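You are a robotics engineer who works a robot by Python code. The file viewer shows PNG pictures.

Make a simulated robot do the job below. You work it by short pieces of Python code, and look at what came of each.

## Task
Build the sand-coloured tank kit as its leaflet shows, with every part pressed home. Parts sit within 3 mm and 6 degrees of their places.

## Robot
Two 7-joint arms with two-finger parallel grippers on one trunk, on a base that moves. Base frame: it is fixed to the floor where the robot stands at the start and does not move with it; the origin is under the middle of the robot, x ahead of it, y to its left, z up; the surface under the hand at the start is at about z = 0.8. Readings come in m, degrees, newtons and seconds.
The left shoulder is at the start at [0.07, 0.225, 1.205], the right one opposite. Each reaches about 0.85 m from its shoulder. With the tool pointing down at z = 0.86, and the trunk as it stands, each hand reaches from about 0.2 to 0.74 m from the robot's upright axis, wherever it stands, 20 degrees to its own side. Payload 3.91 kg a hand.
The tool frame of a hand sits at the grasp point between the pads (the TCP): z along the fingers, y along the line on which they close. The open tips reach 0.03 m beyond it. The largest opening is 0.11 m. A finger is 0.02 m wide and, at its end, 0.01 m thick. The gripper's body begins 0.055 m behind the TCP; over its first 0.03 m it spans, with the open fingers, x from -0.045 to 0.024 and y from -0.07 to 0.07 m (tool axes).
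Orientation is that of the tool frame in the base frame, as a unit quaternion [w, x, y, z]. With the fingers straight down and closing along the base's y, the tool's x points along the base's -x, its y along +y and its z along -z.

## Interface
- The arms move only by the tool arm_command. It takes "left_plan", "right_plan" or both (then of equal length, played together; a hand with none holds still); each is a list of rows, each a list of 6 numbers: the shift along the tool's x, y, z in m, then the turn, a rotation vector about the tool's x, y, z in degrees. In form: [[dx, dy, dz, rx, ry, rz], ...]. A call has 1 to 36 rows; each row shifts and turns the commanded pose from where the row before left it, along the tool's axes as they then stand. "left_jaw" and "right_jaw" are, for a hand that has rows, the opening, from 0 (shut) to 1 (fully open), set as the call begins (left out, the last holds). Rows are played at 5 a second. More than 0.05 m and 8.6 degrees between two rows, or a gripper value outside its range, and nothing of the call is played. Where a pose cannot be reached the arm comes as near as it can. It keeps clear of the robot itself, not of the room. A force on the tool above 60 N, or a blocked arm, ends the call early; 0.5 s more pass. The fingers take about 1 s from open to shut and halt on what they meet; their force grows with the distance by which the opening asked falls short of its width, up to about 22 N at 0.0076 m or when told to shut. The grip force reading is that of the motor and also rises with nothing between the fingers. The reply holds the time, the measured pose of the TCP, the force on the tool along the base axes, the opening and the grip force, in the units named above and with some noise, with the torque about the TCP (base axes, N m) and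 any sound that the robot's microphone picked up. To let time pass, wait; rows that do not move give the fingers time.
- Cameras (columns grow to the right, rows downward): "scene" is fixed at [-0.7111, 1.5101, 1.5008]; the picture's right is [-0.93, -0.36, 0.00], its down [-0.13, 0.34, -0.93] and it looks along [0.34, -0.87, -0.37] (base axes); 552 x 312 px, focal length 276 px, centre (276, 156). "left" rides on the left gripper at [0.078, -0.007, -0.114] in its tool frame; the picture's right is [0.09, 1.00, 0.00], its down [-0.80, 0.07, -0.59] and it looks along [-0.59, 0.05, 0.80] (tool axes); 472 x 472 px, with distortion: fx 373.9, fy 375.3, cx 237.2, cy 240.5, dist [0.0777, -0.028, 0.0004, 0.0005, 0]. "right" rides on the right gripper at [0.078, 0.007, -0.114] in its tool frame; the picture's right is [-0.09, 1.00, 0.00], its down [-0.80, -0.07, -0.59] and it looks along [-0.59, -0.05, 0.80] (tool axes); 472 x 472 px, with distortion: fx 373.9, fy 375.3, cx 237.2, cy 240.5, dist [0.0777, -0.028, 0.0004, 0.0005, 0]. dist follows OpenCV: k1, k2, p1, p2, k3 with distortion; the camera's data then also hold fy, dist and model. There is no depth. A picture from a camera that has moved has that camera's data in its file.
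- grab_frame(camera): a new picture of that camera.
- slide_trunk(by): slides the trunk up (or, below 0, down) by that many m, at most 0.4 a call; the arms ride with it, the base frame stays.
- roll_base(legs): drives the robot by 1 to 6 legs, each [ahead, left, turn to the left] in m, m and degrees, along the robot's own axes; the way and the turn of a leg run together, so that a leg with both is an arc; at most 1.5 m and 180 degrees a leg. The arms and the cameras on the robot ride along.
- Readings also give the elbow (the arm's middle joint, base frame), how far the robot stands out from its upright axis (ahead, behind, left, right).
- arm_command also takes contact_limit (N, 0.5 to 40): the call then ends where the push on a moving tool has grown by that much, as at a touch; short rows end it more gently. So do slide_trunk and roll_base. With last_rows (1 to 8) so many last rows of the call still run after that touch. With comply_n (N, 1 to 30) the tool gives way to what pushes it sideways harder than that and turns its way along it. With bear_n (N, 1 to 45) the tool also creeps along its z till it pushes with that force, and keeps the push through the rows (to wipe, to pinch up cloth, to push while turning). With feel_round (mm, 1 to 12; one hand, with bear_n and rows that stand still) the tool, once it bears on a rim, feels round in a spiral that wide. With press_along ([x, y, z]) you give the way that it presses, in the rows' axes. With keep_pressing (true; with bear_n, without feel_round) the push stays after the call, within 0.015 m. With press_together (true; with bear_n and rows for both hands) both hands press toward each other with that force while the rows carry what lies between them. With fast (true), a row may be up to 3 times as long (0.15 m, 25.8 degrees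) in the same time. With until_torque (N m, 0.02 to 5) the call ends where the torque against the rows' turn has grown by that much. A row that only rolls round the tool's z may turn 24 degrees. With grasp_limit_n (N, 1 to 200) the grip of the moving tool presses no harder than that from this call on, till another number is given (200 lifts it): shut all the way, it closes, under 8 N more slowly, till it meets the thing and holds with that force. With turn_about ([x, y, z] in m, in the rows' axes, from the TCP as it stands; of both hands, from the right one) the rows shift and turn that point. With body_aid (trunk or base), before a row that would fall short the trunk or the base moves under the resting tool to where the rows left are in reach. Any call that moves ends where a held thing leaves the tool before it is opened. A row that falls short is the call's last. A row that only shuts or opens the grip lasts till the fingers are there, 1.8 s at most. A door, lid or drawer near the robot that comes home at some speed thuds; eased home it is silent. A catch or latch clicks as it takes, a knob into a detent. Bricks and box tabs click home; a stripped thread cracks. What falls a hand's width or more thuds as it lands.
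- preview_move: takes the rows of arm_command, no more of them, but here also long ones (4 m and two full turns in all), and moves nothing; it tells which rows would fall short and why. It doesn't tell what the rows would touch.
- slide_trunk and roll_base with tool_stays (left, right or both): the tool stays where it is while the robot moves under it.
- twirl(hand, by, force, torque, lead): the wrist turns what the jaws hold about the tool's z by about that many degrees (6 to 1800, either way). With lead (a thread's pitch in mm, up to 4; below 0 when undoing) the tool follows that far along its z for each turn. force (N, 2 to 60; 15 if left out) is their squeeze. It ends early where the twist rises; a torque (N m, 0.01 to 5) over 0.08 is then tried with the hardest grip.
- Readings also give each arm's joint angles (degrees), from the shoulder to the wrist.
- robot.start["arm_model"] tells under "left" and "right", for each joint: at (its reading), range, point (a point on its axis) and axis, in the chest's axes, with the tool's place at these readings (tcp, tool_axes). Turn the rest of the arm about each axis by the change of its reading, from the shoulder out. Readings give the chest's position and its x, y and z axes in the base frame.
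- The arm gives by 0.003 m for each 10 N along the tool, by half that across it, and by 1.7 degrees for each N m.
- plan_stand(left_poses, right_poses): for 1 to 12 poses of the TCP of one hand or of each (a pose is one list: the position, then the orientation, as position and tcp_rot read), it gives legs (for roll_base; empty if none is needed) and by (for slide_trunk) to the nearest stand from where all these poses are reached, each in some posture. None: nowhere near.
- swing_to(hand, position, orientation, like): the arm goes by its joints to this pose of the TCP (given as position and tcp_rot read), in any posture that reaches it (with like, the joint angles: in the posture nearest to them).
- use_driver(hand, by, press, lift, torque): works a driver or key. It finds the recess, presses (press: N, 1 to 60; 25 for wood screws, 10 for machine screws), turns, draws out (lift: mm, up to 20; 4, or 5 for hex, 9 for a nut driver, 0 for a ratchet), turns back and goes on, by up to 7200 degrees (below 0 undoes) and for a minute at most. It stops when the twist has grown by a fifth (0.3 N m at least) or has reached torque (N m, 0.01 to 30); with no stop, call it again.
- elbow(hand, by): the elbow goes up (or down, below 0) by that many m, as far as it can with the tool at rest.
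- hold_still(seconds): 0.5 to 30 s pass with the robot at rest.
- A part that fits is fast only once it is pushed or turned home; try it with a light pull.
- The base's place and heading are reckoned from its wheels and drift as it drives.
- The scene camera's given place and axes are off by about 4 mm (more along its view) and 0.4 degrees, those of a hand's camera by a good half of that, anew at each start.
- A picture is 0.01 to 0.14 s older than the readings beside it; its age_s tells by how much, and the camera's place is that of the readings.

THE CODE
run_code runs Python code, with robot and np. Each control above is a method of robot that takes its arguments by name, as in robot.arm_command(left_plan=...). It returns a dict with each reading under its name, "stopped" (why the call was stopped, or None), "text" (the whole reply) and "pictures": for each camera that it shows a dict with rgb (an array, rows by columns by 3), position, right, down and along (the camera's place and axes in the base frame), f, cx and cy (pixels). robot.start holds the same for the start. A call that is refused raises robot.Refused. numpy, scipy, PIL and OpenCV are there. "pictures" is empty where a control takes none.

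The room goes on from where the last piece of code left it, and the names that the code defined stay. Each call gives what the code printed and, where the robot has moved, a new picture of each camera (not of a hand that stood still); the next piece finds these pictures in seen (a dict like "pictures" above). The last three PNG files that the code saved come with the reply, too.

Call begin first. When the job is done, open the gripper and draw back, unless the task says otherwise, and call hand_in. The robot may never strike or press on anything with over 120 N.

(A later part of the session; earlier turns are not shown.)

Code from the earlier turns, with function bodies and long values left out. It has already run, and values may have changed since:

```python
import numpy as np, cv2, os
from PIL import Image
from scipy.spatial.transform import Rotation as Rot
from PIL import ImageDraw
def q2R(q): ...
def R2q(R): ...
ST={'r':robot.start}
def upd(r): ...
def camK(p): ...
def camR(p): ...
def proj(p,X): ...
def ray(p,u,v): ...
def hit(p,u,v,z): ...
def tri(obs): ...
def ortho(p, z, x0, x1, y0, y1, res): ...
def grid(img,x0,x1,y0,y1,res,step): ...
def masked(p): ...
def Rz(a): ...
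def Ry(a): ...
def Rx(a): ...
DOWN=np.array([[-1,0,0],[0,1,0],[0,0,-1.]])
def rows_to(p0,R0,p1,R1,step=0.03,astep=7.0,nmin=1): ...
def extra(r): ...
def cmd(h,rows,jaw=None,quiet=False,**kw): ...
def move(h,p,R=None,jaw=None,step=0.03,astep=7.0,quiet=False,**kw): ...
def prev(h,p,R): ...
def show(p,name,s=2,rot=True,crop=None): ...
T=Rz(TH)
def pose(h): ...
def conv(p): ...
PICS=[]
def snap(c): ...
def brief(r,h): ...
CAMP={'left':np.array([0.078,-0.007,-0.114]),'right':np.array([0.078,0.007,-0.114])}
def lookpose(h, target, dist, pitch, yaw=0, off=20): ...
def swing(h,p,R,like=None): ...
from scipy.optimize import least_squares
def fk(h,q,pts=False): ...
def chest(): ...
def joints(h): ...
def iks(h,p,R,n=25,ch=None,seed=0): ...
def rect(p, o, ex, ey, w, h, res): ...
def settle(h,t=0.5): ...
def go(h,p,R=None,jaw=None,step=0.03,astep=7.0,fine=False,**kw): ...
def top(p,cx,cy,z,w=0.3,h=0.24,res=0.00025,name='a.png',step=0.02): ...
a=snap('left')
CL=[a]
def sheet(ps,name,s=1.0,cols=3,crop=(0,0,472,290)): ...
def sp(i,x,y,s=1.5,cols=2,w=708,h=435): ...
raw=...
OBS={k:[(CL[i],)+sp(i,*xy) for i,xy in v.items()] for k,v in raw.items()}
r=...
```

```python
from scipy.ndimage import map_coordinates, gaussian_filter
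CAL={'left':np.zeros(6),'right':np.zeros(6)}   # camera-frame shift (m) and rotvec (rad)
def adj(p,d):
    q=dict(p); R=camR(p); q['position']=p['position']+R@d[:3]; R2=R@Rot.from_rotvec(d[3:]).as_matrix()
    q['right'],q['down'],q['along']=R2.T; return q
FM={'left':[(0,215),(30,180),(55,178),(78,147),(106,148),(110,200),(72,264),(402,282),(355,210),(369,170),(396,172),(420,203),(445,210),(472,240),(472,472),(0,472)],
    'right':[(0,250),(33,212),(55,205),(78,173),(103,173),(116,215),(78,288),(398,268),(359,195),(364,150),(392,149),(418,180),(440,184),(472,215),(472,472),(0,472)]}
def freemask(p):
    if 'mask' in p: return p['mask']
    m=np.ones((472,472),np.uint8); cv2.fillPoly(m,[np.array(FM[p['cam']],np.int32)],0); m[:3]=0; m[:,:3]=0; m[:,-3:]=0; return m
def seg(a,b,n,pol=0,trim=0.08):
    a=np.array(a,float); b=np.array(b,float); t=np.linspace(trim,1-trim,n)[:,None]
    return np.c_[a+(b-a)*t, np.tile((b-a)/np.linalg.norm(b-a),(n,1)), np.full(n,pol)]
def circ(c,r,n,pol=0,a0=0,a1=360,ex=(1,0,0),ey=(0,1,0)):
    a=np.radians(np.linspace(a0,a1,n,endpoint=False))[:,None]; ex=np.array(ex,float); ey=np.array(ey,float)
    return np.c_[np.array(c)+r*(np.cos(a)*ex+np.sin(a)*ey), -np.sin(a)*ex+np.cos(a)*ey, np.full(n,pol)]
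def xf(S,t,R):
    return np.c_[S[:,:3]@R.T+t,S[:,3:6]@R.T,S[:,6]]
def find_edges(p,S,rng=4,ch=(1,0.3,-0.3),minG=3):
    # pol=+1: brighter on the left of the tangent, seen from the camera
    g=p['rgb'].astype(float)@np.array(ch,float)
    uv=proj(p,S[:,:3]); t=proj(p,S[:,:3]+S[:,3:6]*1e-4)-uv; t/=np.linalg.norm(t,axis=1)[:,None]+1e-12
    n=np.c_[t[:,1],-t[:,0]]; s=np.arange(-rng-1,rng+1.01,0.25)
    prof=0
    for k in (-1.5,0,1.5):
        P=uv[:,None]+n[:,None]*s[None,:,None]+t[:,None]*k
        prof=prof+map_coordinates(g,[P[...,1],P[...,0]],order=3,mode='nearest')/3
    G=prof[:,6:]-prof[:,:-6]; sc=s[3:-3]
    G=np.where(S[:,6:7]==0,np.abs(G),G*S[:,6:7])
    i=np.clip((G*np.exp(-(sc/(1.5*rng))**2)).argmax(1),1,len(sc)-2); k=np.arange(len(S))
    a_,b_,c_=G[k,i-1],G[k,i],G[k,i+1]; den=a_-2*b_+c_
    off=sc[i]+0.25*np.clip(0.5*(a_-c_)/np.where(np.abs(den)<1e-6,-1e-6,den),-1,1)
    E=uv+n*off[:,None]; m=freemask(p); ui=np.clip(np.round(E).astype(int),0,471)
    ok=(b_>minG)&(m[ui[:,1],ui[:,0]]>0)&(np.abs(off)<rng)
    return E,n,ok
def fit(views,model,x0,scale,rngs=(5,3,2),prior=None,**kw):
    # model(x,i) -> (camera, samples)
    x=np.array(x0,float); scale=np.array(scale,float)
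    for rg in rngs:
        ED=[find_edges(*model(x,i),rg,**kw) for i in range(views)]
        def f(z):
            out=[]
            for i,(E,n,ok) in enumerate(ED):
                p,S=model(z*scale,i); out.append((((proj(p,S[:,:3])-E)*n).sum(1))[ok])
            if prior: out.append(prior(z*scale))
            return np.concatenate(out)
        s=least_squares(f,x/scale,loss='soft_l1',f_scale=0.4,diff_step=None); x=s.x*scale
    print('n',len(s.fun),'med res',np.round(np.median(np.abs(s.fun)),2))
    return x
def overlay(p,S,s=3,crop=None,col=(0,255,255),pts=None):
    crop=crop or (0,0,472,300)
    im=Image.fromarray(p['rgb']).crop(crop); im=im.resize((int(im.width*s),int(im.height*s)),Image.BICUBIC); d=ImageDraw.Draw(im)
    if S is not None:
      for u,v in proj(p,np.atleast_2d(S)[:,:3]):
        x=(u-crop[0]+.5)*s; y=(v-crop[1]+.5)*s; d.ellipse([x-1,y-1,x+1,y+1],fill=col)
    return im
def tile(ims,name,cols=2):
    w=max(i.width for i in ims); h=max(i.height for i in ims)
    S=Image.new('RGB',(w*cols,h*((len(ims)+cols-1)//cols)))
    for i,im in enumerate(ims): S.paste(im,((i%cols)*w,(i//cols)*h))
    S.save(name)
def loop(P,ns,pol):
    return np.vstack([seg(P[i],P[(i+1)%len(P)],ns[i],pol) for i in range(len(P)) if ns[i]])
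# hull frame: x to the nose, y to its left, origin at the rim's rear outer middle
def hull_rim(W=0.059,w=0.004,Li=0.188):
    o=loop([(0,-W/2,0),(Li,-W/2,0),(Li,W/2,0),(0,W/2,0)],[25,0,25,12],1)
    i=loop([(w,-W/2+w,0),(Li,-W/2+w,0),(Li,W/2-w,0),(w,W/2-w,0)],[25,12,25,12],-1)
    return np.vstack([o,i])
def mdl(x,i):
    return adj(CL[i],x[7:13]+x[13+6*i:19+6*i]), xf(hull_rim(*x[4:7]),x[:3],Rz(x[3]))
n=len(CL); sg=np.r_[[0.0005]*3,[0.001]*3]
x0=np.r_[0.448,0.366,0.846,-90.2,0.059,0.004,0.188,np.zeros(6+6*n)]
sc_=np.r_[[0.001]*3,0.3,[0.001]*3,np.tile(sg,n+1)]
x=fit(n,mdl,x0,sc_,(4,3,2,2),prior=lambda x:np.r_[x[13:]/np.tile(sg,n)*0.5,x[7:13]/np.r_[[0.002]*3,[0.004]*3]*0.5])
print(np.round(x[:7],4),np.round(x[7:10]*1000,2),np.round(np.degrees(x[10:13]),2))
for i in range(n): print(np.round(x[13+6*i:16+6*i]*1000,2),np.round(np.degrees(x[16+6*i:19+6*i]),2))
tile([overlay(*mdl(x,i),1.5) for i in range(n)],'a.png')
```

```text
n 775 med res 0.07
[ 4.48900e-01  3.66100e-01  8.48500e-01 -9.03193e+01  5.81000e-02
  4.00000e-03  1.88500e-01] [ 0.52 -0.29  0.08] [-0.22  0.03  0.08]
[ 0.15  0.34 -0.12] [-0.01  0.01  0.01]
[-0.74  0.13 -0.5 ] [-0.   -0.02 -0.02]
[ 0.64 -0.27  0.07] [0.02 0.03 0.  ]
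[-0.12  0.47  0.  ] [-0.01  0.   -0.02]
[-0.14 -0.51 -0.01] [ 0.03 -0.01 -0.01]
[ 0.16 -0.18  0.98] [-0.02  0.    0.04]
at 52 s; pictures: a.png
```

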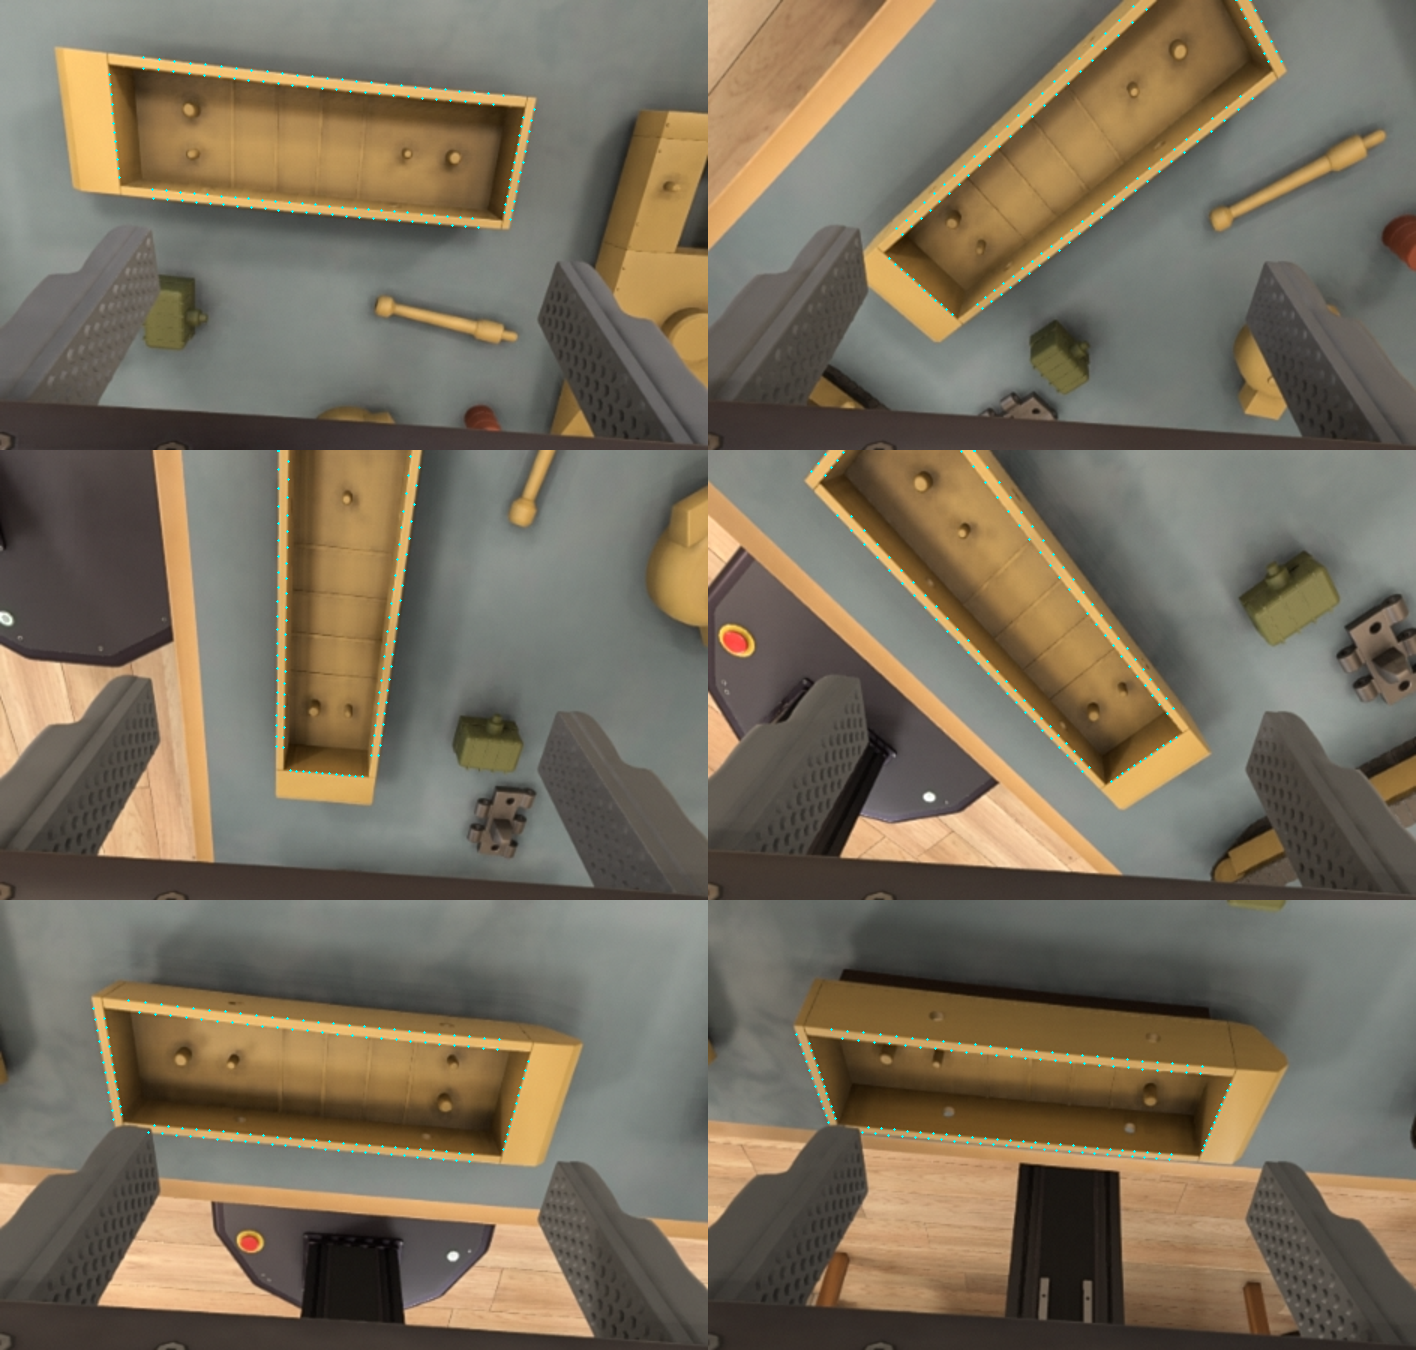

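```python
np.set_printoptions(suppress=True,linewidth=160)
CAL['left']=x[7:13].copy(); HULL=x[:4].copy(); HD=x[4:7].copy()
CLa=[mdl(x,i)[0] for i in range(n)]
def toH(X,H=None):
    H=HULL if H is None else H
    return Rz(H[3]).T@(np.array(X)-H[:3])
def frH(X,H=None):
    H=HULL if H is None else H
    return np.array(X)@Rz(H[3]).T+H[:3]
for k,v in raw.items():
    X,e=tri([(CLa[i],)+sp(i,*xy) for i,xy in v.items()]); print(k,np.round(toH(X)*1000,1),np.abs(e).max())
# side wall rectified
im1=rect(CLa[5],frH((0.23,0.029,0.01)),Rz(HULL[3])@[-1,0,0],np.array([0,0,-1.]),0.24,0.07,0.0002)
im2=ortho(CLa[0],0.8235,0.41,0.49,0.14,0.38,0.0002)
def ticks(img,res,step=0.01):
    im=Image.fromarray(img); d=ImageDraw.Draw(im,'RGBA')
    for k in range(int(im.width*res/step)+1): u=k*step/res; d.line([(u,0),(u,im.height)],fill=(0,255,255,60)); d.text((u+2,2),'%d'%round(k*step*1000),fill=(0,255,255))
    for k in range(int(im.height*res/step)+1): v=k*step/res; d.line([(0,v),(im.width,v)],fill=(0,255,255,60)); d.text((2,v+2),'%d'%round(k*step*1000),fill=(0,255,255))
    return im
tile([ticks(im1,0.0002),ticks(im2,0.0002)],'a.png',1)
go('left',(0.50,0.48,1.05),Rz(-90)@DOWN)
CR=[]
for yaw,pitch,dist,tg in ((0,-10,0.32,(0.45,0.26,0.82)),(0,15,0.30,(0.45,0.26,0.82)),(45,0,0.30,(0.45,0.27,0.82)),(90,0,0.32,(0.45,0.28,0.82)),(135,0,0.30,(0.45,0.27,0.82)),(180,0,0.30,(0.45,0.26,0.82))):
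    p,R=lookpose('right',tg,dist,pitch,yaw,off=18)
    r=go('right',p,R); print(joints('right'))
    CR.append(snap('right'))
sheet(CR,'b.png',1.5,2)
```

```text
BR [ 28.2   0.2 -22.5] 1.0
SR [ 52.2   0.2 -22.8] 1.0
BF [159.8 -10.2 -22.9] 1.8
SF [160.4  10.4 -25.6] 0.5
CN [  0.8 -28.6   0.1] 0.7
CF [ 0.8 28.7  0.2] 0.8
left t 55.2 p [0.4998 0.4824 1.0509] e [ -0.2  -0.3 -89.8] F [-0.1 -0.3  0. ] M [ 0.03 -0.03  0.01] w 0.11 gf 0.0 stop None
   > left joints allow a turn about the tool's z of: [220.0, -120.0]
right t 59.1 p [0.4626 0.2526 1.0124] e [ 0.2 10.   0.1] F [-0.3 -0.7  0.8] M [-0.03 -0.05  0.  ] w 0.1099 gf 0.1 stop None
   > right joints allow a turn about the tool's z of: [0.0, -360.0]
[ 116.7    3.7 -110.    87.8  -73.9   37.   173. ]
right t 59.8 p [0.4525 0.2532 1.0066] e [0.2 6.5 0.3] F [0.  0.3 0.3] M [-0.03 -0.01 -0.01] w 0.1099 gf 0.0 stop None
   > right hand out of reach, approached as far as the arm can: row 1 (row 1: joint 5, 7 at its end (1 is at the shoulder); short by 0.008 m and 2.0 degrees)
   > right joints allow a turn about the tool's z of: [0.0, -350.0]
[108.7   6.6 -99.5  90.5 -83.1  24.7 173.3]
right t 61.7 p [0.4431 0.2535 0.9899] e [-0.1  0.1 44.9] F [0.7 0.3 0.1] M [ 0.   -0.02 -0.03] w 0.1099 gf 0.1 stop None
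   > right joints allow a turn about the tool's z of: [30.0, -220.0]
[ 120.     4.9 -112.1  100.6  -65.5   25.7  140.7]
right t 63.6 p [0.4581 0.2595 1.0119] e [-0.   0.3 90.3] F [0.9 0.4 0.3] M [ 0.04 -0.    0.03] w 0.1099 gf 0.0 stop None
   > right joints allow a turn about the tool's z of: [80.0, -170.0]
[ 127.2    1.4 -117.6   98.   -58.8   33.1   96.4]
right t 65.7 p [0.466  0.2647 0.9922] e [  0.   -0.1 134.9] F [ 0.3 -0.2 -0.4] M [-0.03 -0.02  0.  ] w 0.1099 gf 0.0 stop None
   > right joints allow a turn about the tool's z of: [130.0, -100.0]
[ 130.    -2.5 -125.    97.4  -48.2   35.1   56. ]
right t 67.5 p [0.4647 0.2669 0.9908] e [  -0.1    0.2 -179.8] F [0.3 0.2 0.2] M [-0.04 -0.03  0.04] w 0.1099 gf 0.1 stop None
   > right joints allow a turn about the tool's z of: [170.0, -70.0]
[ 134.6   -5.9 -130.    98.6  -39.1   37.4   16. ]
at 68 s; pictures: scene, right, left, a.png, b.png
```

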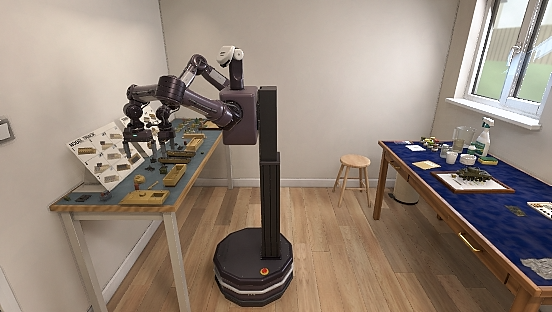

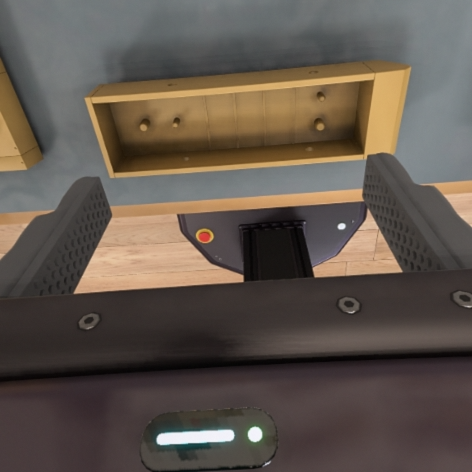

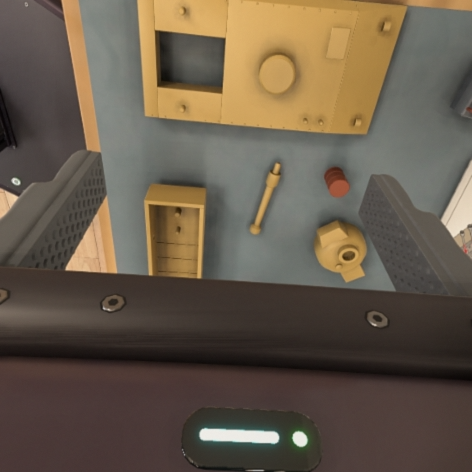

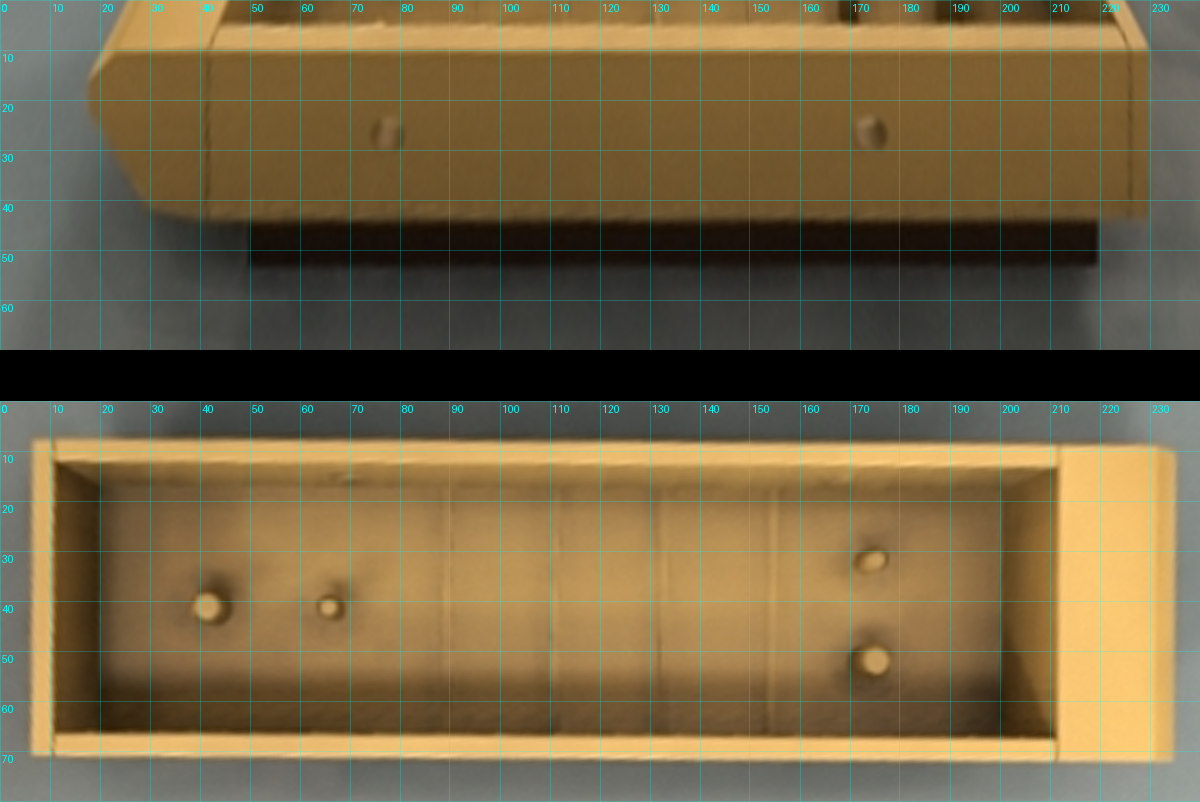

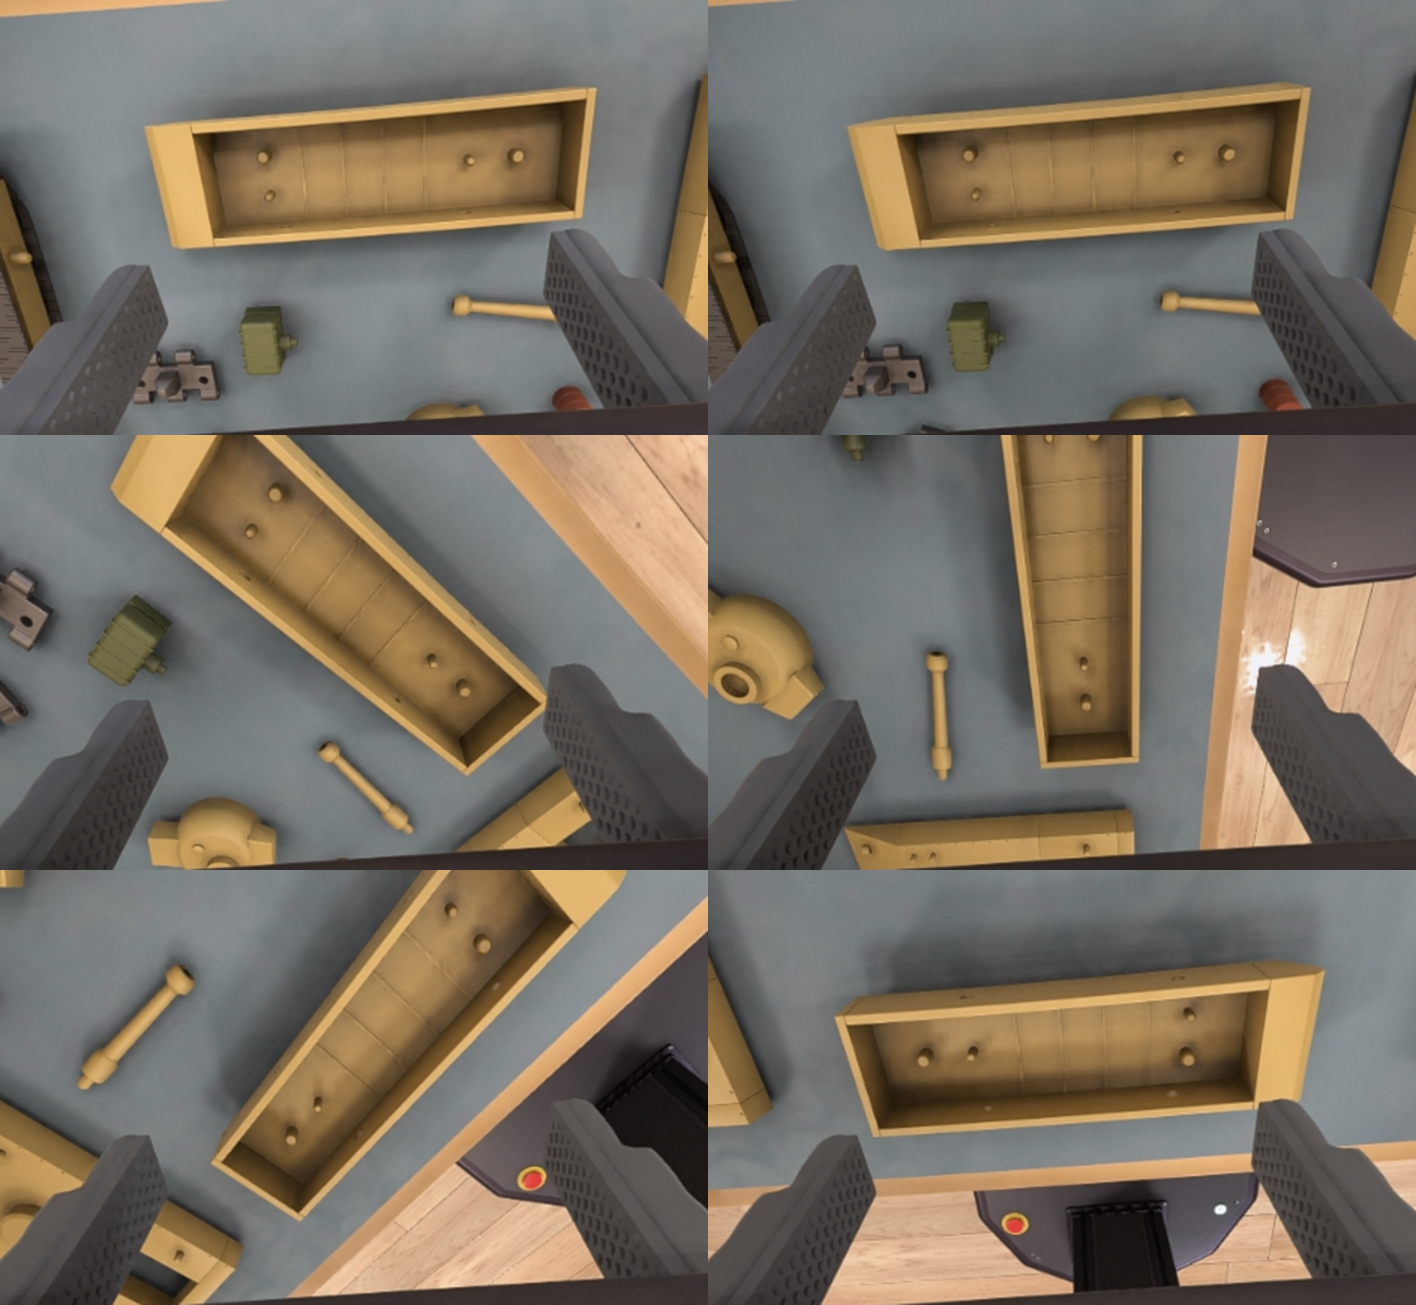

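```python
n=len(CR)
def mdlR(x,i):
    return adj(CR[i],x[4:10]+x[10+6*i:16+6*i]), xf(hull_rim(*HD),x[:3],Rz(x[3]))
x0=np.r_[HULL,np.zeros(6+6*n)]
xr=fit(n,mdlR,x0,np.r_[[0.001]*3,0.3,np.tile(sg,n+1)],(6,4,3,2,2),prior=lambda x:np.r_[x[10:]/np.tile(sg,n)*0.5,x[4:10]/np.r_[[0.002]*3,[0.004]*3]*0.5])
print(np.round(xr[:4],4),np.round(xr[4:7]*1000,2),np.round(np.degrees(xr[7:10]),2))
for i in range(n): print(np.round(xr[10+6*i:13+6*i]*1000,2),np.round(np.degrees(xr[13+6*i:16+6*i]),2))
tile([overlay(*mdlR(xr,i),1.5) for i in range(n)],'a.png')
```

```text
n 805 med res 0.06
[  0.4498   0.3657   0.8467 -90.3707] [ 1.41  0.04 -0.16] [0.01 0.08 0.06]
[-1.04  0.82 -0.23] [-0.02 -0.02 -0.04]
[-0.09  0.01 -0.58] [ 0.01 -0.02  0.04]
[0.46 0.02 0.39] [-0.01  0.01  0.01]
[ 0.59 -0.17  0.03] [ 0.01  0.12 -0.02]
[-0.34  0.09  0.68] [-0.01 -0.03  0.01]
[ 0.17 -0.57 -0.14] [0.02 0.01 0.01]
at 68 s; pictures: a.png
```

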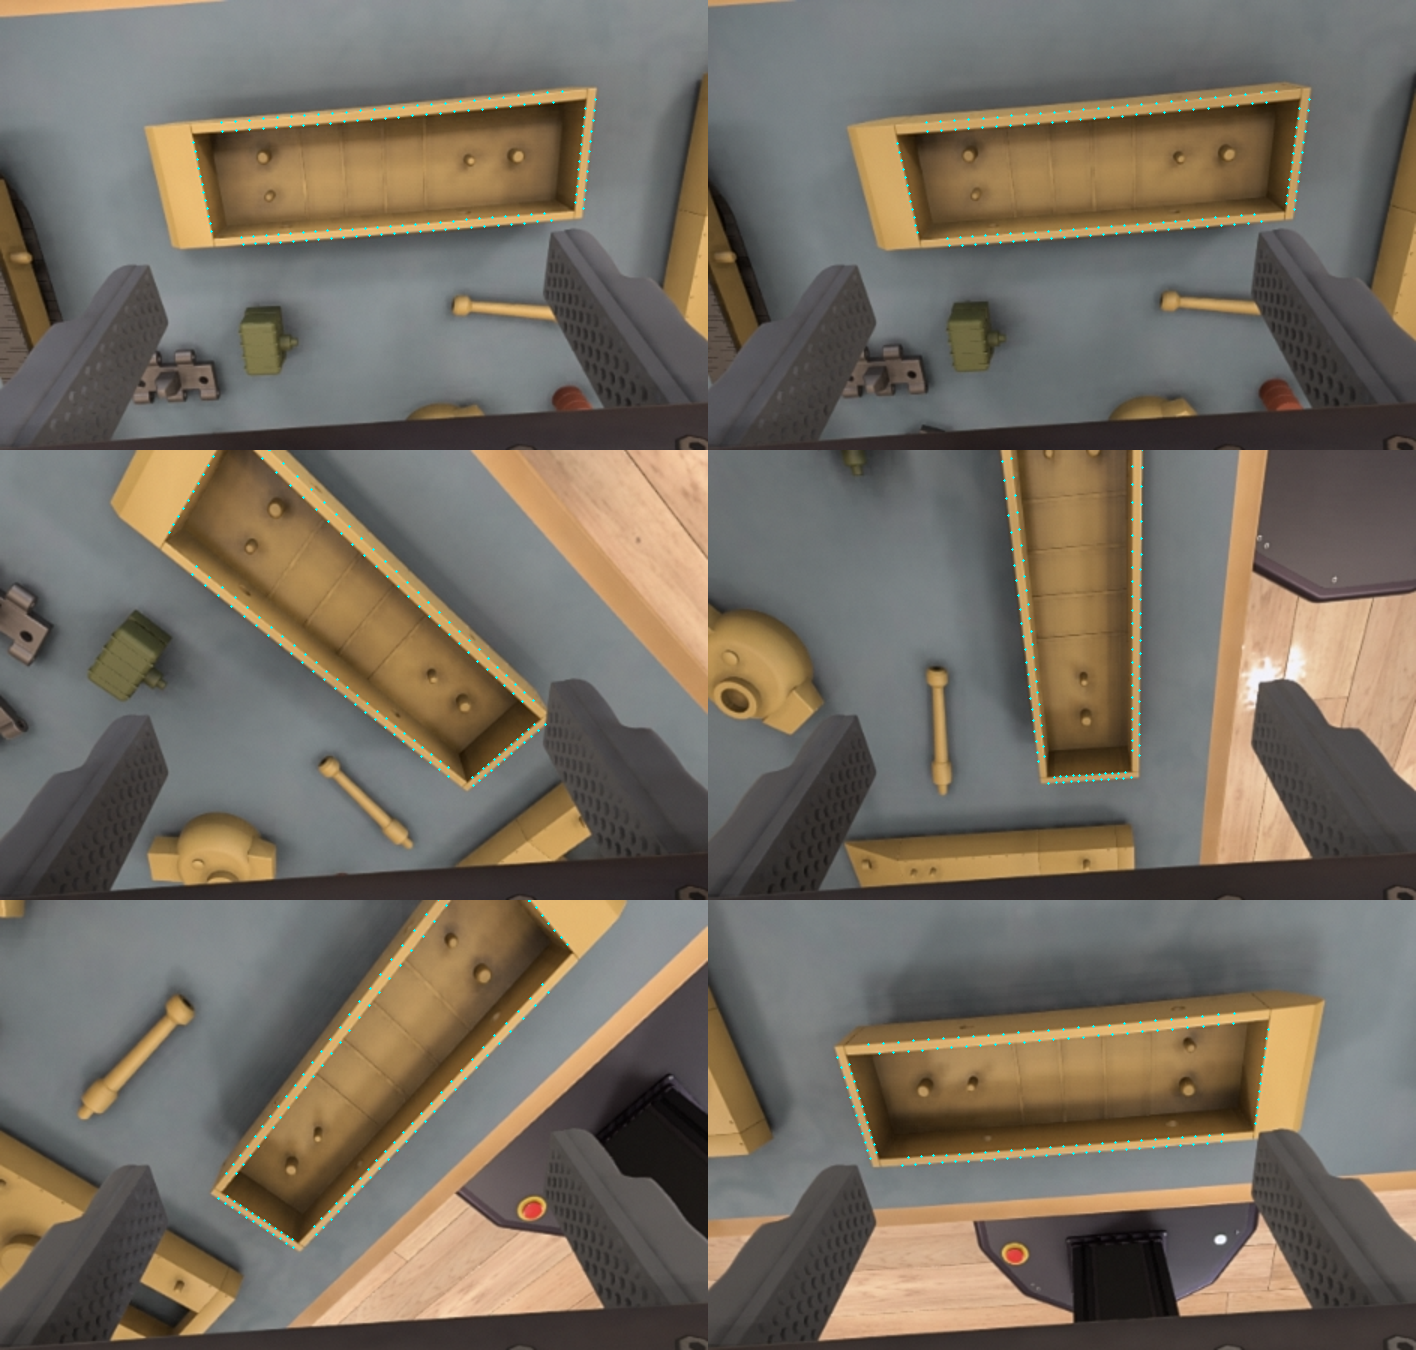

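```python
CAL['right']=xr[4:10].copy(); HULLR=xr[:4].copy()
CRa=[mdlR(xr,i)[0] for i in range(n)]
def snap(c):
    r=robot.grab_frame(camera=c); p=conv(r['pictures'][c]); p['cam']=c
    if c!='scene':
        p['tR']=camR(p)@RTC[c].T; p['tp']=p['position']-p['tR']@CAMP[c]
        p=adj(p,CAL[c])
    PICS.append(p); p['id']=len(PICS)-1
    return p
s0=robot.start
RTC={}
for c,ps in (('left',CL),('right',CR)):
    RTC[c]=Rot.from_matrix([p['tR'].T@camR(p) for p in ps]).mean().as_matrix()
    print(c,np.round(RTC[c].T,3), np.mean([p['tR'].T@(p['position']-p['tp']) for p in ps],0), q2R(s0[c+'_tcp_rot']).T@(s0['pictures'][c]['position']-s0[c+'_position']))
GB=[]
for yaw,pitch,dist in ((180,25,0.24),(90,-15,0.22),(90,20,0.24)):
    p,R=lookpose('right',(0.55,0.187,0.815),dist,pitch,yaw,off=20); print(p)
    r=go('right',p,R); print(joints('right'))
    GB.append(snap('right'))
def zoom(p,X,half=45,s=6,S=None):
    u,v=np.round(proj(p,X)[0]).astype(int); crop=(u-half,v-half,u+half,v+half)
    im=overlay(p,S,s,crop); d=ImageDraw.Draw(im)
    for k in range((crop[0]//10+1)*10,crop[2],10): d.line([((k-crop[0]+.5)*s,0),((k-crop[0]+.5)*s,6)],fill=(255,255,0)); d.text(((k-crop[0]+.5)*s+2,6),str(k),fill=(255,255,0))
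    for k in range((crop[1]//10+1)*10,crop[3],10): d.line([(0,(k-crop[1]+.5)*s),(6,(k-crop[1]+.5)*s)],fill=(255,255,0)); d.text((8,(k-crop[1]+.5)*s-4),str(k),fill=(255,255,0))
    return im
tile([zoom(p,(0.55,0.187,0.815),50,6) for p in GB+[CRa[0]]],'a.png')
```

```text
left [[ 0.088  0.996 -0.001]
 [-0.801  0.07  -0.595]
 [-0.593  0.053  0.804]] [ 0.07752672 -0.00737359 -0.11483312] [ 0.08021467 -0.00737277 -0.11658533]
right [[-0.088  0.996  0.   ]
 [-0.801 -0.071 -0.595]
 [-0.592 -0.052  0.804]] [ 0.07732069  0.00678146 -0.11338919] [ 0.0769      0.00787258 -0.11371597]
[0.60083514 0.194      0.91435076]
right t 69.9 p [0.5754 0.2054 0.9268] e [  -0.4  -20.8 -179.8] F [-0.2  0.1 -0.6] M [-0.01  0.01 -0.04] w 0.1099 gf 0.0 stop None
   > right hand out of reach, approached as far as the arm can: row 6 (row 6: joint 3 at its end (1 is at the shoulder); short by 0.029 m and 4.0 degrees)
   > right joints allow a turn about the tool's z of: [220.0, -140.0]
[ 102.   -15.6 -144.    41.7  -70.9   66.7  -36.7]
[0.557      0.21366258 0.9038594 ]
right t 74.1 p [0.5579 0.2145 0.9037] e [-0.1 14.9 89.7] F [-0.7 -0.9 -0.2] M [-0.01 -0.05  0.03] w 0.1099 gf 0.0 stop None
   > right joints allow a turn about the tool's z of: [100.0, -110.0]
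[ 102.4  -11.1 -125.1   61.4  -77.1   23.3   69.7]
[0.557      0.14501729 0.91840328]
right t 76.5 p [0.556  0.1442 0.9178] e [  0.  -19.7  89.9] F [-0.5  0.1  0.2] M [ 0.01 -0.01 -0.01] w 0.1099 gf 0.0 stop None
   > right joints allow a turn about the tool's z of: [120.0, -250.0]
[ 101.1   31.5 -113.    90.7  -54.8   18.6   63.4]
at 77 s; pictures: scene, right, a.png
```

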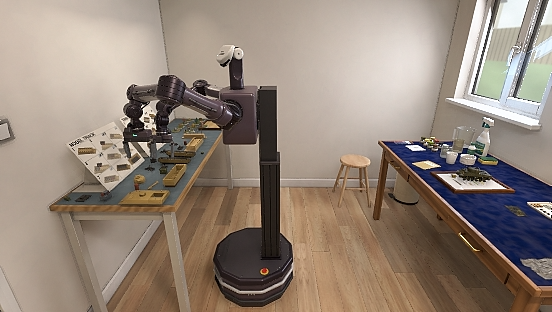

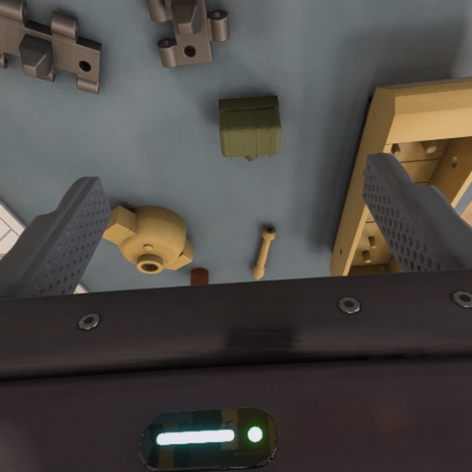

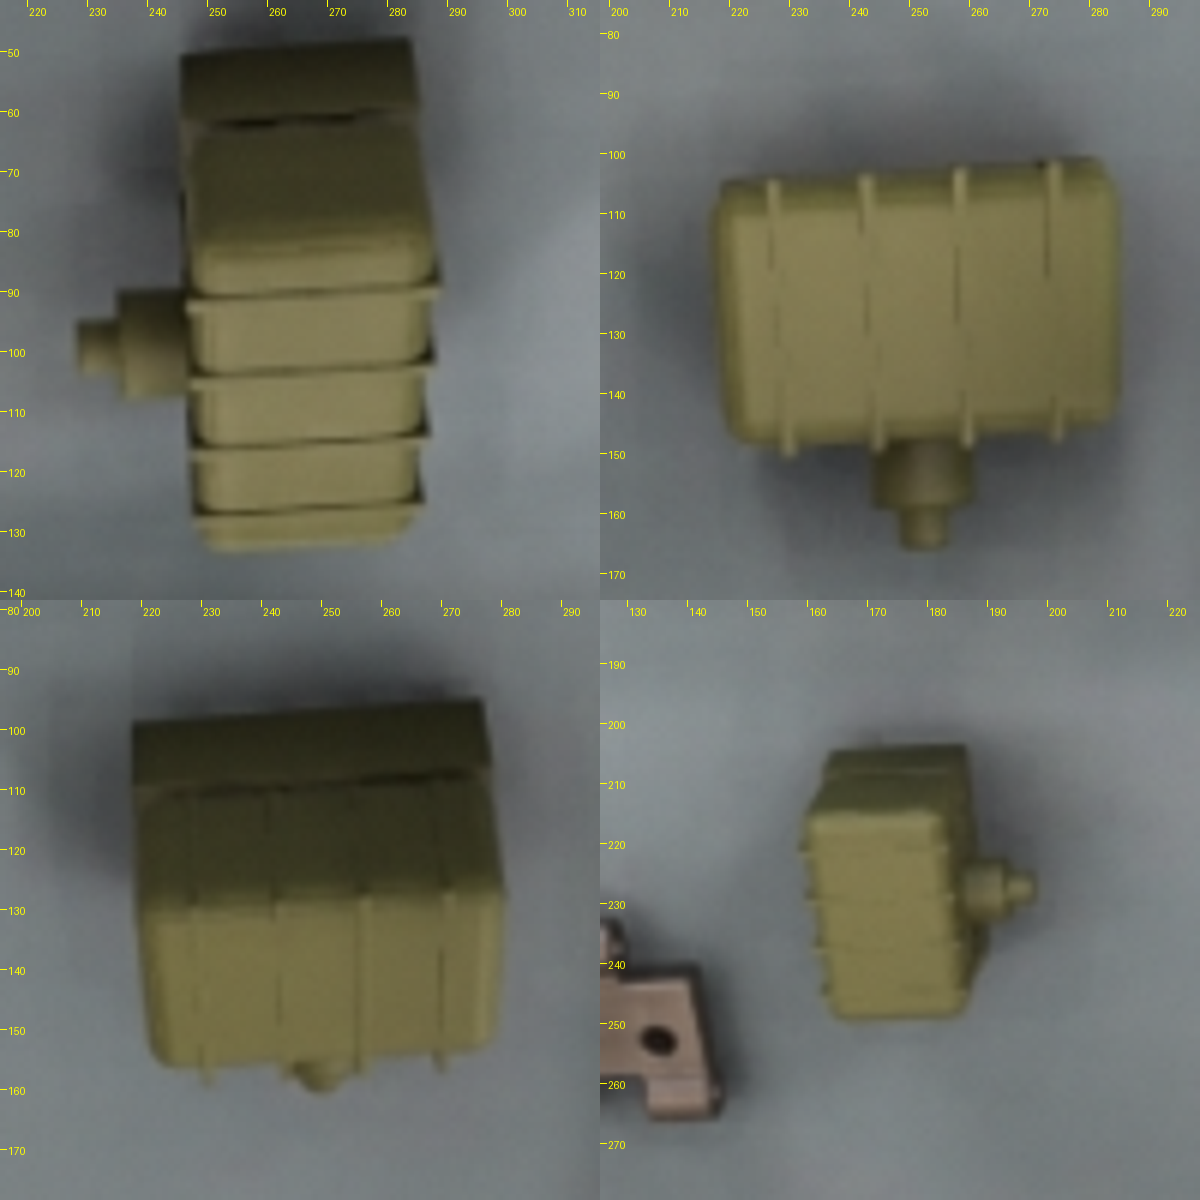

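```python
r=cmd('right',[[0]*6]); print(r['pictures'].keys())
for c,p in r['pictures'].items():
    if c!='scene': print(q2R(r[c+'_tcp_rot']).T@(p['position']-r[c+'_position']))
p=robot.grab_frame(camera='right')['pictures']['right'];print(q2R(r['right_tcp_rot']).T@(p['position']-r['right_position']))
g0,g1,g2=GB; g3=CRa[0]
print('stub tip',tri([(g0,228.3,99),(g1,252.5,165),(g3,196,227.5)]))
print('rib far +v top',tri([(g0,246.7,92.5),(g1,230,150),(g2,231,159)]))
print('rib near +v top',tri([(g0,247.7,127.5),(g1,275,147.5),(g2,270,156.5)]))
print('rib far -v top',tri([(g0,289,89),(g1,227.3,104.5),(g2,228.5,129)]))
print('rib near -v top',tri([(g0,286.3,125.3),(g1,274.3,101.5),(g2,271.3,126.5)]))
print('base far -v',tri([(g0,283.7,47.5),(g2,218.3,98.7)]))
print('base near -v',tri([(g3,163.5,204.5),(g2,277,94.7)]))
print('base far +v',hit(g0,245.4,50.7,0.799),'near +v',hit(g3,186.5,203.5,0.799))
```

```text
right t 76.8 p [0.5561 0.1443 0.9178] e [  0.  -19.7  89.9] F [-0.3  0.3 -0.9] M [ 0.01 -0.01 -0.01] w 0.1099 gf 0.1 stop None
   > right joints allow a turn about the tool's z of: [120.0, -250.0]
dict_keys([])
[ 0.0767844   0.00494388 -0.11309785]
stub tip (array([0.54890914, 0.20809525, 0.81723185]), [array([2. , 0.1]), array([ 1.1, -1. ]), array([1.9, 0.7])])
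rib far +v top (array([0.56094496, 0.19775403, 0.82837184]), [array([ 0.9, -1.2]), array([0.2, 0.3]), array([0.6, 0.7])])
rib near +v top (array([0.53694853, 0.19870601, 0.82792672]), [array([ 0.6, -0.7]), array([-0.1,  0.3]), array([0.6, 0.5])])
rib far -v top (array([0.56018443, 0.17511083, 0.82804081]), [array([ 0.7, -0.8]), array([-0. ,  0.3]), array([0.7, 0.5])])
rib near -v top (array([0.53614329, 0.17590926, 0.82815453]), [array([ 0.5, -0.6]), array([-0. ,  0.2]), array([0.5, 0.4])])
base far -v (array([0.5659064 , 0.17568406, 0.79944336]), [array([ 0.5, -0.8]), array([0.6, 0.5])])
base near -v (array([0.53010153, 0.17581596, 0.79967637]), [array([0.4, 0.7]), array([ 1. , -0.7])])
base far +v [0.56562861 0.19753769 0.799     ] near +v [0.53036452 0.19759876 0.799     ]
at 77 s; pictures: scene
```

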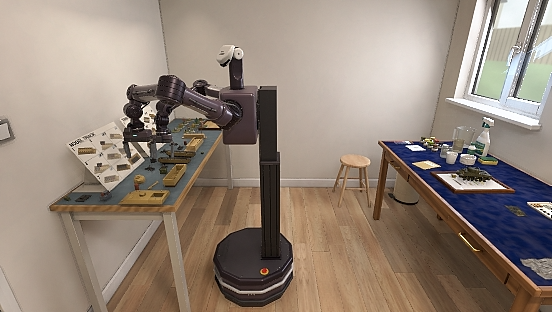

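```python
for i in range(6):
    r=upd(robot.hold_still(seconds=0.5)); p=robot.grab_frame(camera='right')['pictures']['right']
    cp,cR=chest(); t,Rt=fk('right',joints('right'))
    print(r['right_position'],p['position'],np.round(q2R(r['right_tcp_rot']).T@(p['position']-r['right_position']),4),r['right_joint angles'],r['chest position'],np.round(cR@t+cp-pose('right')[0],4))
```

```text
[0.4674, 0.3339, 0.9178] [0.5022 0.229  0.9984] [ 0.0768  0.0049 -0.1131] [101.1, 31.5, -113.0, 90.8, -54.8, 18.6, 63.4] [-0.0458, 0.2129, 1.207] [-0.0019 -0.0015  0.0024]
[0.4674, 0.3339, 0.9178] [0.5022 0.2289 0.9984] [ 0.0769  0.005  -0.1131] [101.1, 31.6, -113.0, 90.8, -54.8, 18.6, 63.4] [-0.0458, 0.2129, 1.207] [-0.0016 -0.0022  0.0024]
[0.4674, 0.3339, 0.9178] [0.5022 0.229  0.9984] [ 0.0768  0.0049 -0.1131] [101.1, 31.6, -113.0, 90.8, -54.8, 18.6, 63.4] [-0.0458, 0.2129, 1.207] [-0.0016 -0.0022  0.0024]
[0.4674, 0.3339, 0.9178] [0.5022 0.229  0.9984] [ 0.0768  0.0049 -0.1131] [101.1, 31.5, -113.0, 90.8, -54.8, 18.6, 63.4] [-0.0458, 0.2129, 1.207] [-0.0019 -0.0015  0.0024]
[0.4674, 0.3339, 0.9178] [0.5022 0.229  0.9984] [ 0.0768  0.0049 -0.1131] [101.1, 31.5, -113.0, 90.8, -54.8, 18.6, 63.4] [-0.0458, 0.2129, 1.207] [-0.0019 -0.0015  0.0024]
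[0.4674, 0.3339, 0.9178] [0.5022 0.229  0.9984] [ 0.0768  0.0049 -0.1131] [101.1, 31.5, -113.0, 90.8, -54.8, 18.6, 63.4] [-0.0458, 0.2129, 1.207] [-0.0019 -0.0015  0.0024]
at 80 s; pictures: scene
```

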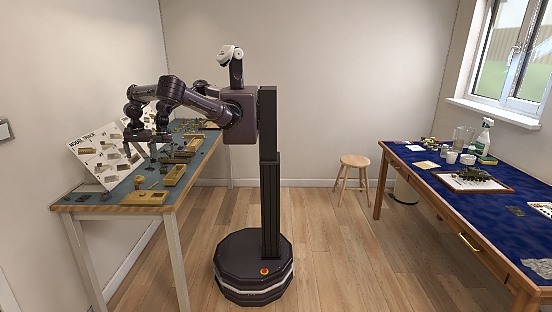

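```python
EST={}
def pose_raw(h):
    r=ST['r']; return T.T@np.array(r[h+'_position'],float), T.T@q2R(r[h+'_tcp_rot'])
def pose_meas(h):
    p,R=pose_raw(h)
    c=conv(robot.grab_frame(camera=h)['pictures'][h]); R2=camR(c)@RTC[h].T; p2=c['position']-R2@CAMP[h]
    return (p+p2)/2, Rot.from_matrix([R,R2]).mean().as_matrix()
def pose(h):
    if h not in EST: EST[h]=pose_meas(h)
    return EST[h]
def cmd(h,rows,jaw=None,quiet=False,**kw):
    p,R=pose(h); p=p.copy(); L=0
    for w in rows:
        p=p+R@np.array(w[:3]); R=R@Rot.from_rotvec(w[3:],degrees=True).as_matrix(); L+=np.linalg.norm(w[:3])+np.linalg.norm(w[3:])*0.002
    a={h+'_plan':[[float(x) for x in w] for w in rows]}
    if jaw is not None: a[h+'_jaw']=float(jaw)
    r=upd(robot.arm_command(**a,**kw))
    pm,Rm=pose_meas(h)
    K=0.35 if L<0.03 else (0.5 if L<0.12 else 0.8)
    if r['stopped'] or np.linalg.norm(pm-p)>0.002 or any(k in kw for k in ('bear_n','comply_n','turn_about')) or np.linalg.norm(r[h+'_force'])>3: K=1
    EST[h]=(p+K*(pm-p), R@Rot.from_rotvec(max(K,0.6)*Rot.from_matrix(R.T@Rm).as_rotvec()).as_matrix())
    if not quiet: brief(r,h); extra(r)
    return r
def brief(r,h):
    p,R=pose(h); F=T.T@np.array(r[h+'_force']); M=T.T@np.array(r[h+'_moment'])
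    e=Rot.from_matrix(R@DOWN.T).as_euler('xyz',degrees=True)
    print(h[0].upper(),'t',r['time_s'],'p',np.round(p,4),'e',np.round(e,1),'F',np.round(F,1),'M',np.round(M,2),'w',r[h+'_grip_width'],'gf',r[h+'_grip_force'],'stop',r['stopped'])
def extra(r):
    import re
    for l in r['text'].split('\n'):
        if not re.match(r'(time_s|left_|right_|trunk travel|robot x|stands out|chest |\w+ joints allow)',l): print('   >',l)
def swing(h,p,R,like=None):
    kw={} if like is None else {'like':[float(x) for x in like]}
    r=upd(robot.swing_to(hand=h,position=[float(x) for x in T@np.array(p)],orientation=R2q(T@R),**kw)); EST.pop(h,None); brief(r,h); extra(r); print(r[h+'_joint angles']); return r
def W(w): return float(np.clip(w/0.11,0,1))
def YD(y): return Rz(y)@DOWN
go('right',(0.55,0.25,0.90),YD(90),jaw=0)
go('right',(0.55,0.25,0.842),YD(90))
c0=snap('right')
r=cmd('right',[[0,0,0.001,0,0,0]]*20,contact_limit=2)
r=cmd('right',[[0]*6]*3)
c1=snap('right')
go('right',(0.55,0.25,0.87),YD(90))
tile([overlay(c,[c['tp']+c['tR']@np.array([x_,y_,z_]) for x_ in (-0.01,0.01) for y_ in (-0.01,0,0.01) for z_ in (0.03,0.02,0)],4,(160,110,330,300)) for c in (c0,c1)],'a.png')
```

```text
R t 81.3 p [0.5505 0.2478 0.9029] e [ 0.2 -0.1 89.8] F [ 0.5 -0.1  0.8] M [ 0.02  0.02 -0.01] w 0.0001 gf 17.5 stop None
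R t 82.9 p [0.5505 0.2505 0.8418] e [-0.1 -0.  90.2] F [ 0.2 -0.7  0.1] M [ 0.04 -0.    0.01] w 0.0001 gf 17.1 stop None
R t 86.2 p [0.5502 0.2517 0.8293] e [-0.1 -0.  90.2] F [ 0.4 -0.3  0.4] M [-0.02  0.03  0.01] w 0.0001 gf 17.1 stop stopped in row 14 (right hand): the force on the tool changed by as much as was asked; the commanded pose now lies on the row's line, as far along as the tool got
   > stopped in row 14 (right hand): the force on the tool changed by as much as was asked; the commanded pose now lies on the row's line, as far along as the tool got
R t 86.9 p [0.5502 0.2517 0.8293] e [-0.1 -0.  90.2] F [ 0.4  0.1 -0.3] M [0.   0.   0.01] w 0.0001 gf 17.3 stop None
R t 87.9 p [0.55   0.2499 0.8702] e [-0.1 -0.  90.1] F [-0.4 -0.6  0.4] M [-0.   -0.01 -0.03] w 0.0001 gf 16.7 stop None
at 88 s; pictures: scene, right, a.png
```

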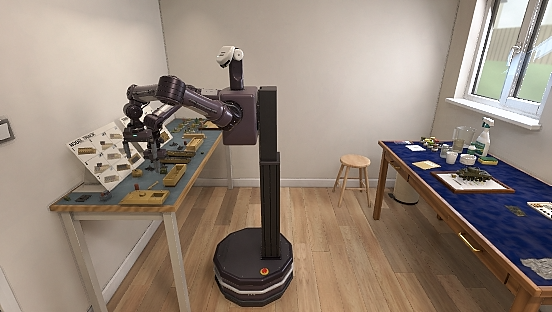

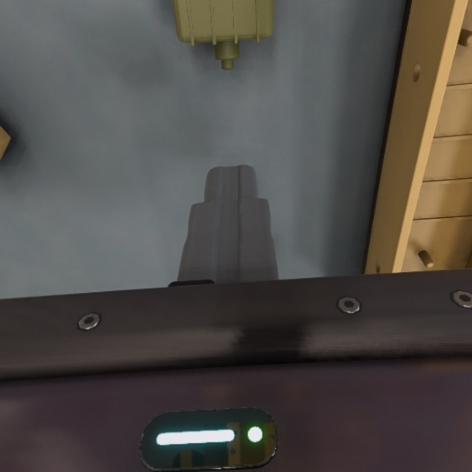

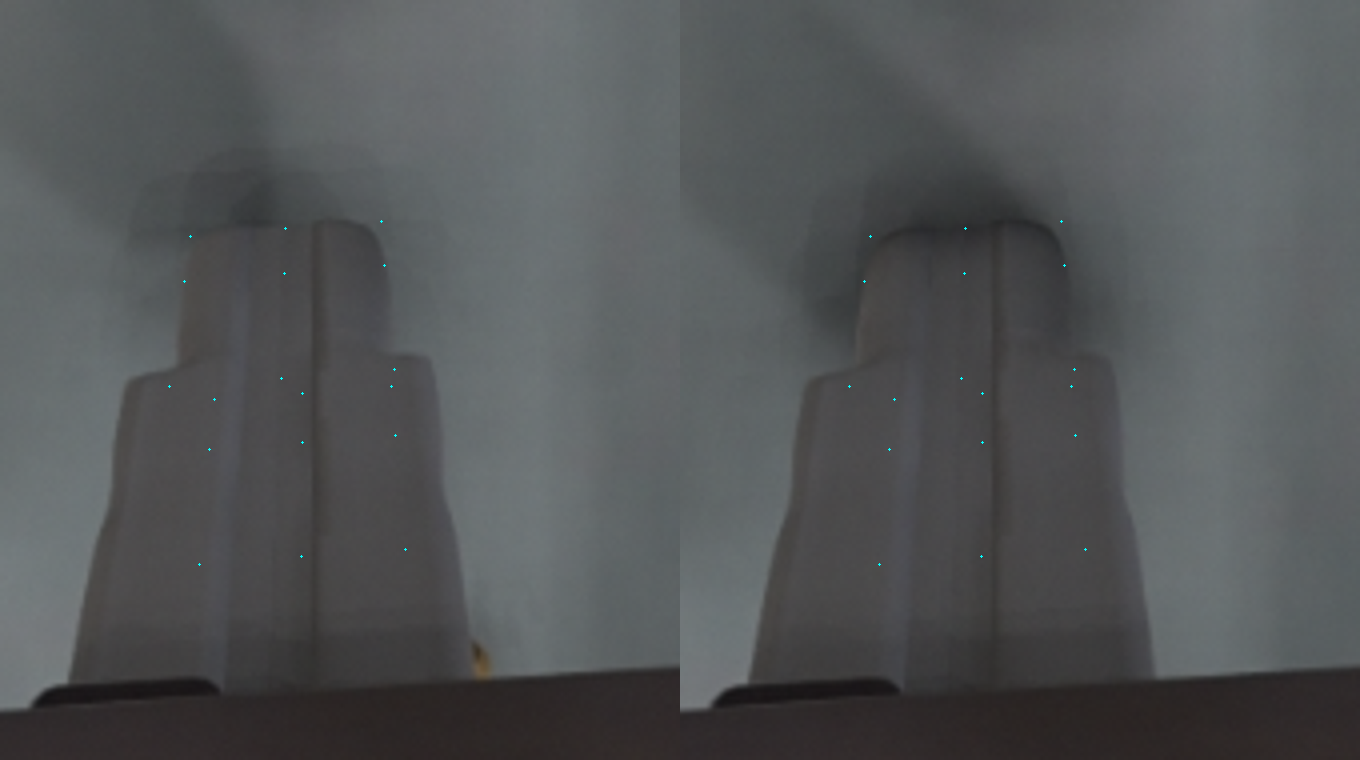

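```python
go('right',(0.5486,0.1869,0.90),YD(179),jaw=W(0.04))
go('right',(0.5486,0.1869,0.868),YD(179))
c=snap('right'); print(joints('right'))
def boxE(x0,x1,y0,y1,z0,z1,n=10):
    S=[]
    for z in (z0,z1): S.append(loop([(x0,y0,z),(x1,y0,z),(x1,y1,z),(x0,y1,z)],[n]*4,0))
    for x_ in (x0,x1):
        for y_ in (y0,y1): S.append(seg((x_,y_,z0),(x_,y_,z1),n))
    return np.vstack(S)
S=xf(boxE(-0.018,0.018,-0.011,0.011,0,0.0288),np.array([0.5483,0.1868,0.7993]),Rz(-1))
zoom(c,(0.5483,0.1868,0.815),90,6,S).save('a.png')
```

```text
R t 90.9 p [0.5487 0.1879 0.901 ] e [  0.2  -0.1 179. ] F [ 0.3  1.  -0.1] M [ 0.02  0.   -0.03] w 0.04 gf 0.1 stop None
R t 92.0 p [0.5486 0.1867 0.8681] e [ -0.1  -0.  179. ] F [0.4 0.4 0.7] M [-0.04  0.03  0.01] w 0.04 gf 0.1 stop None
[ 105.7    6.1 -127.2   81.4  -56.6   20.3  -12.5]
at 92 s; pictures: scene, right, a.png
```

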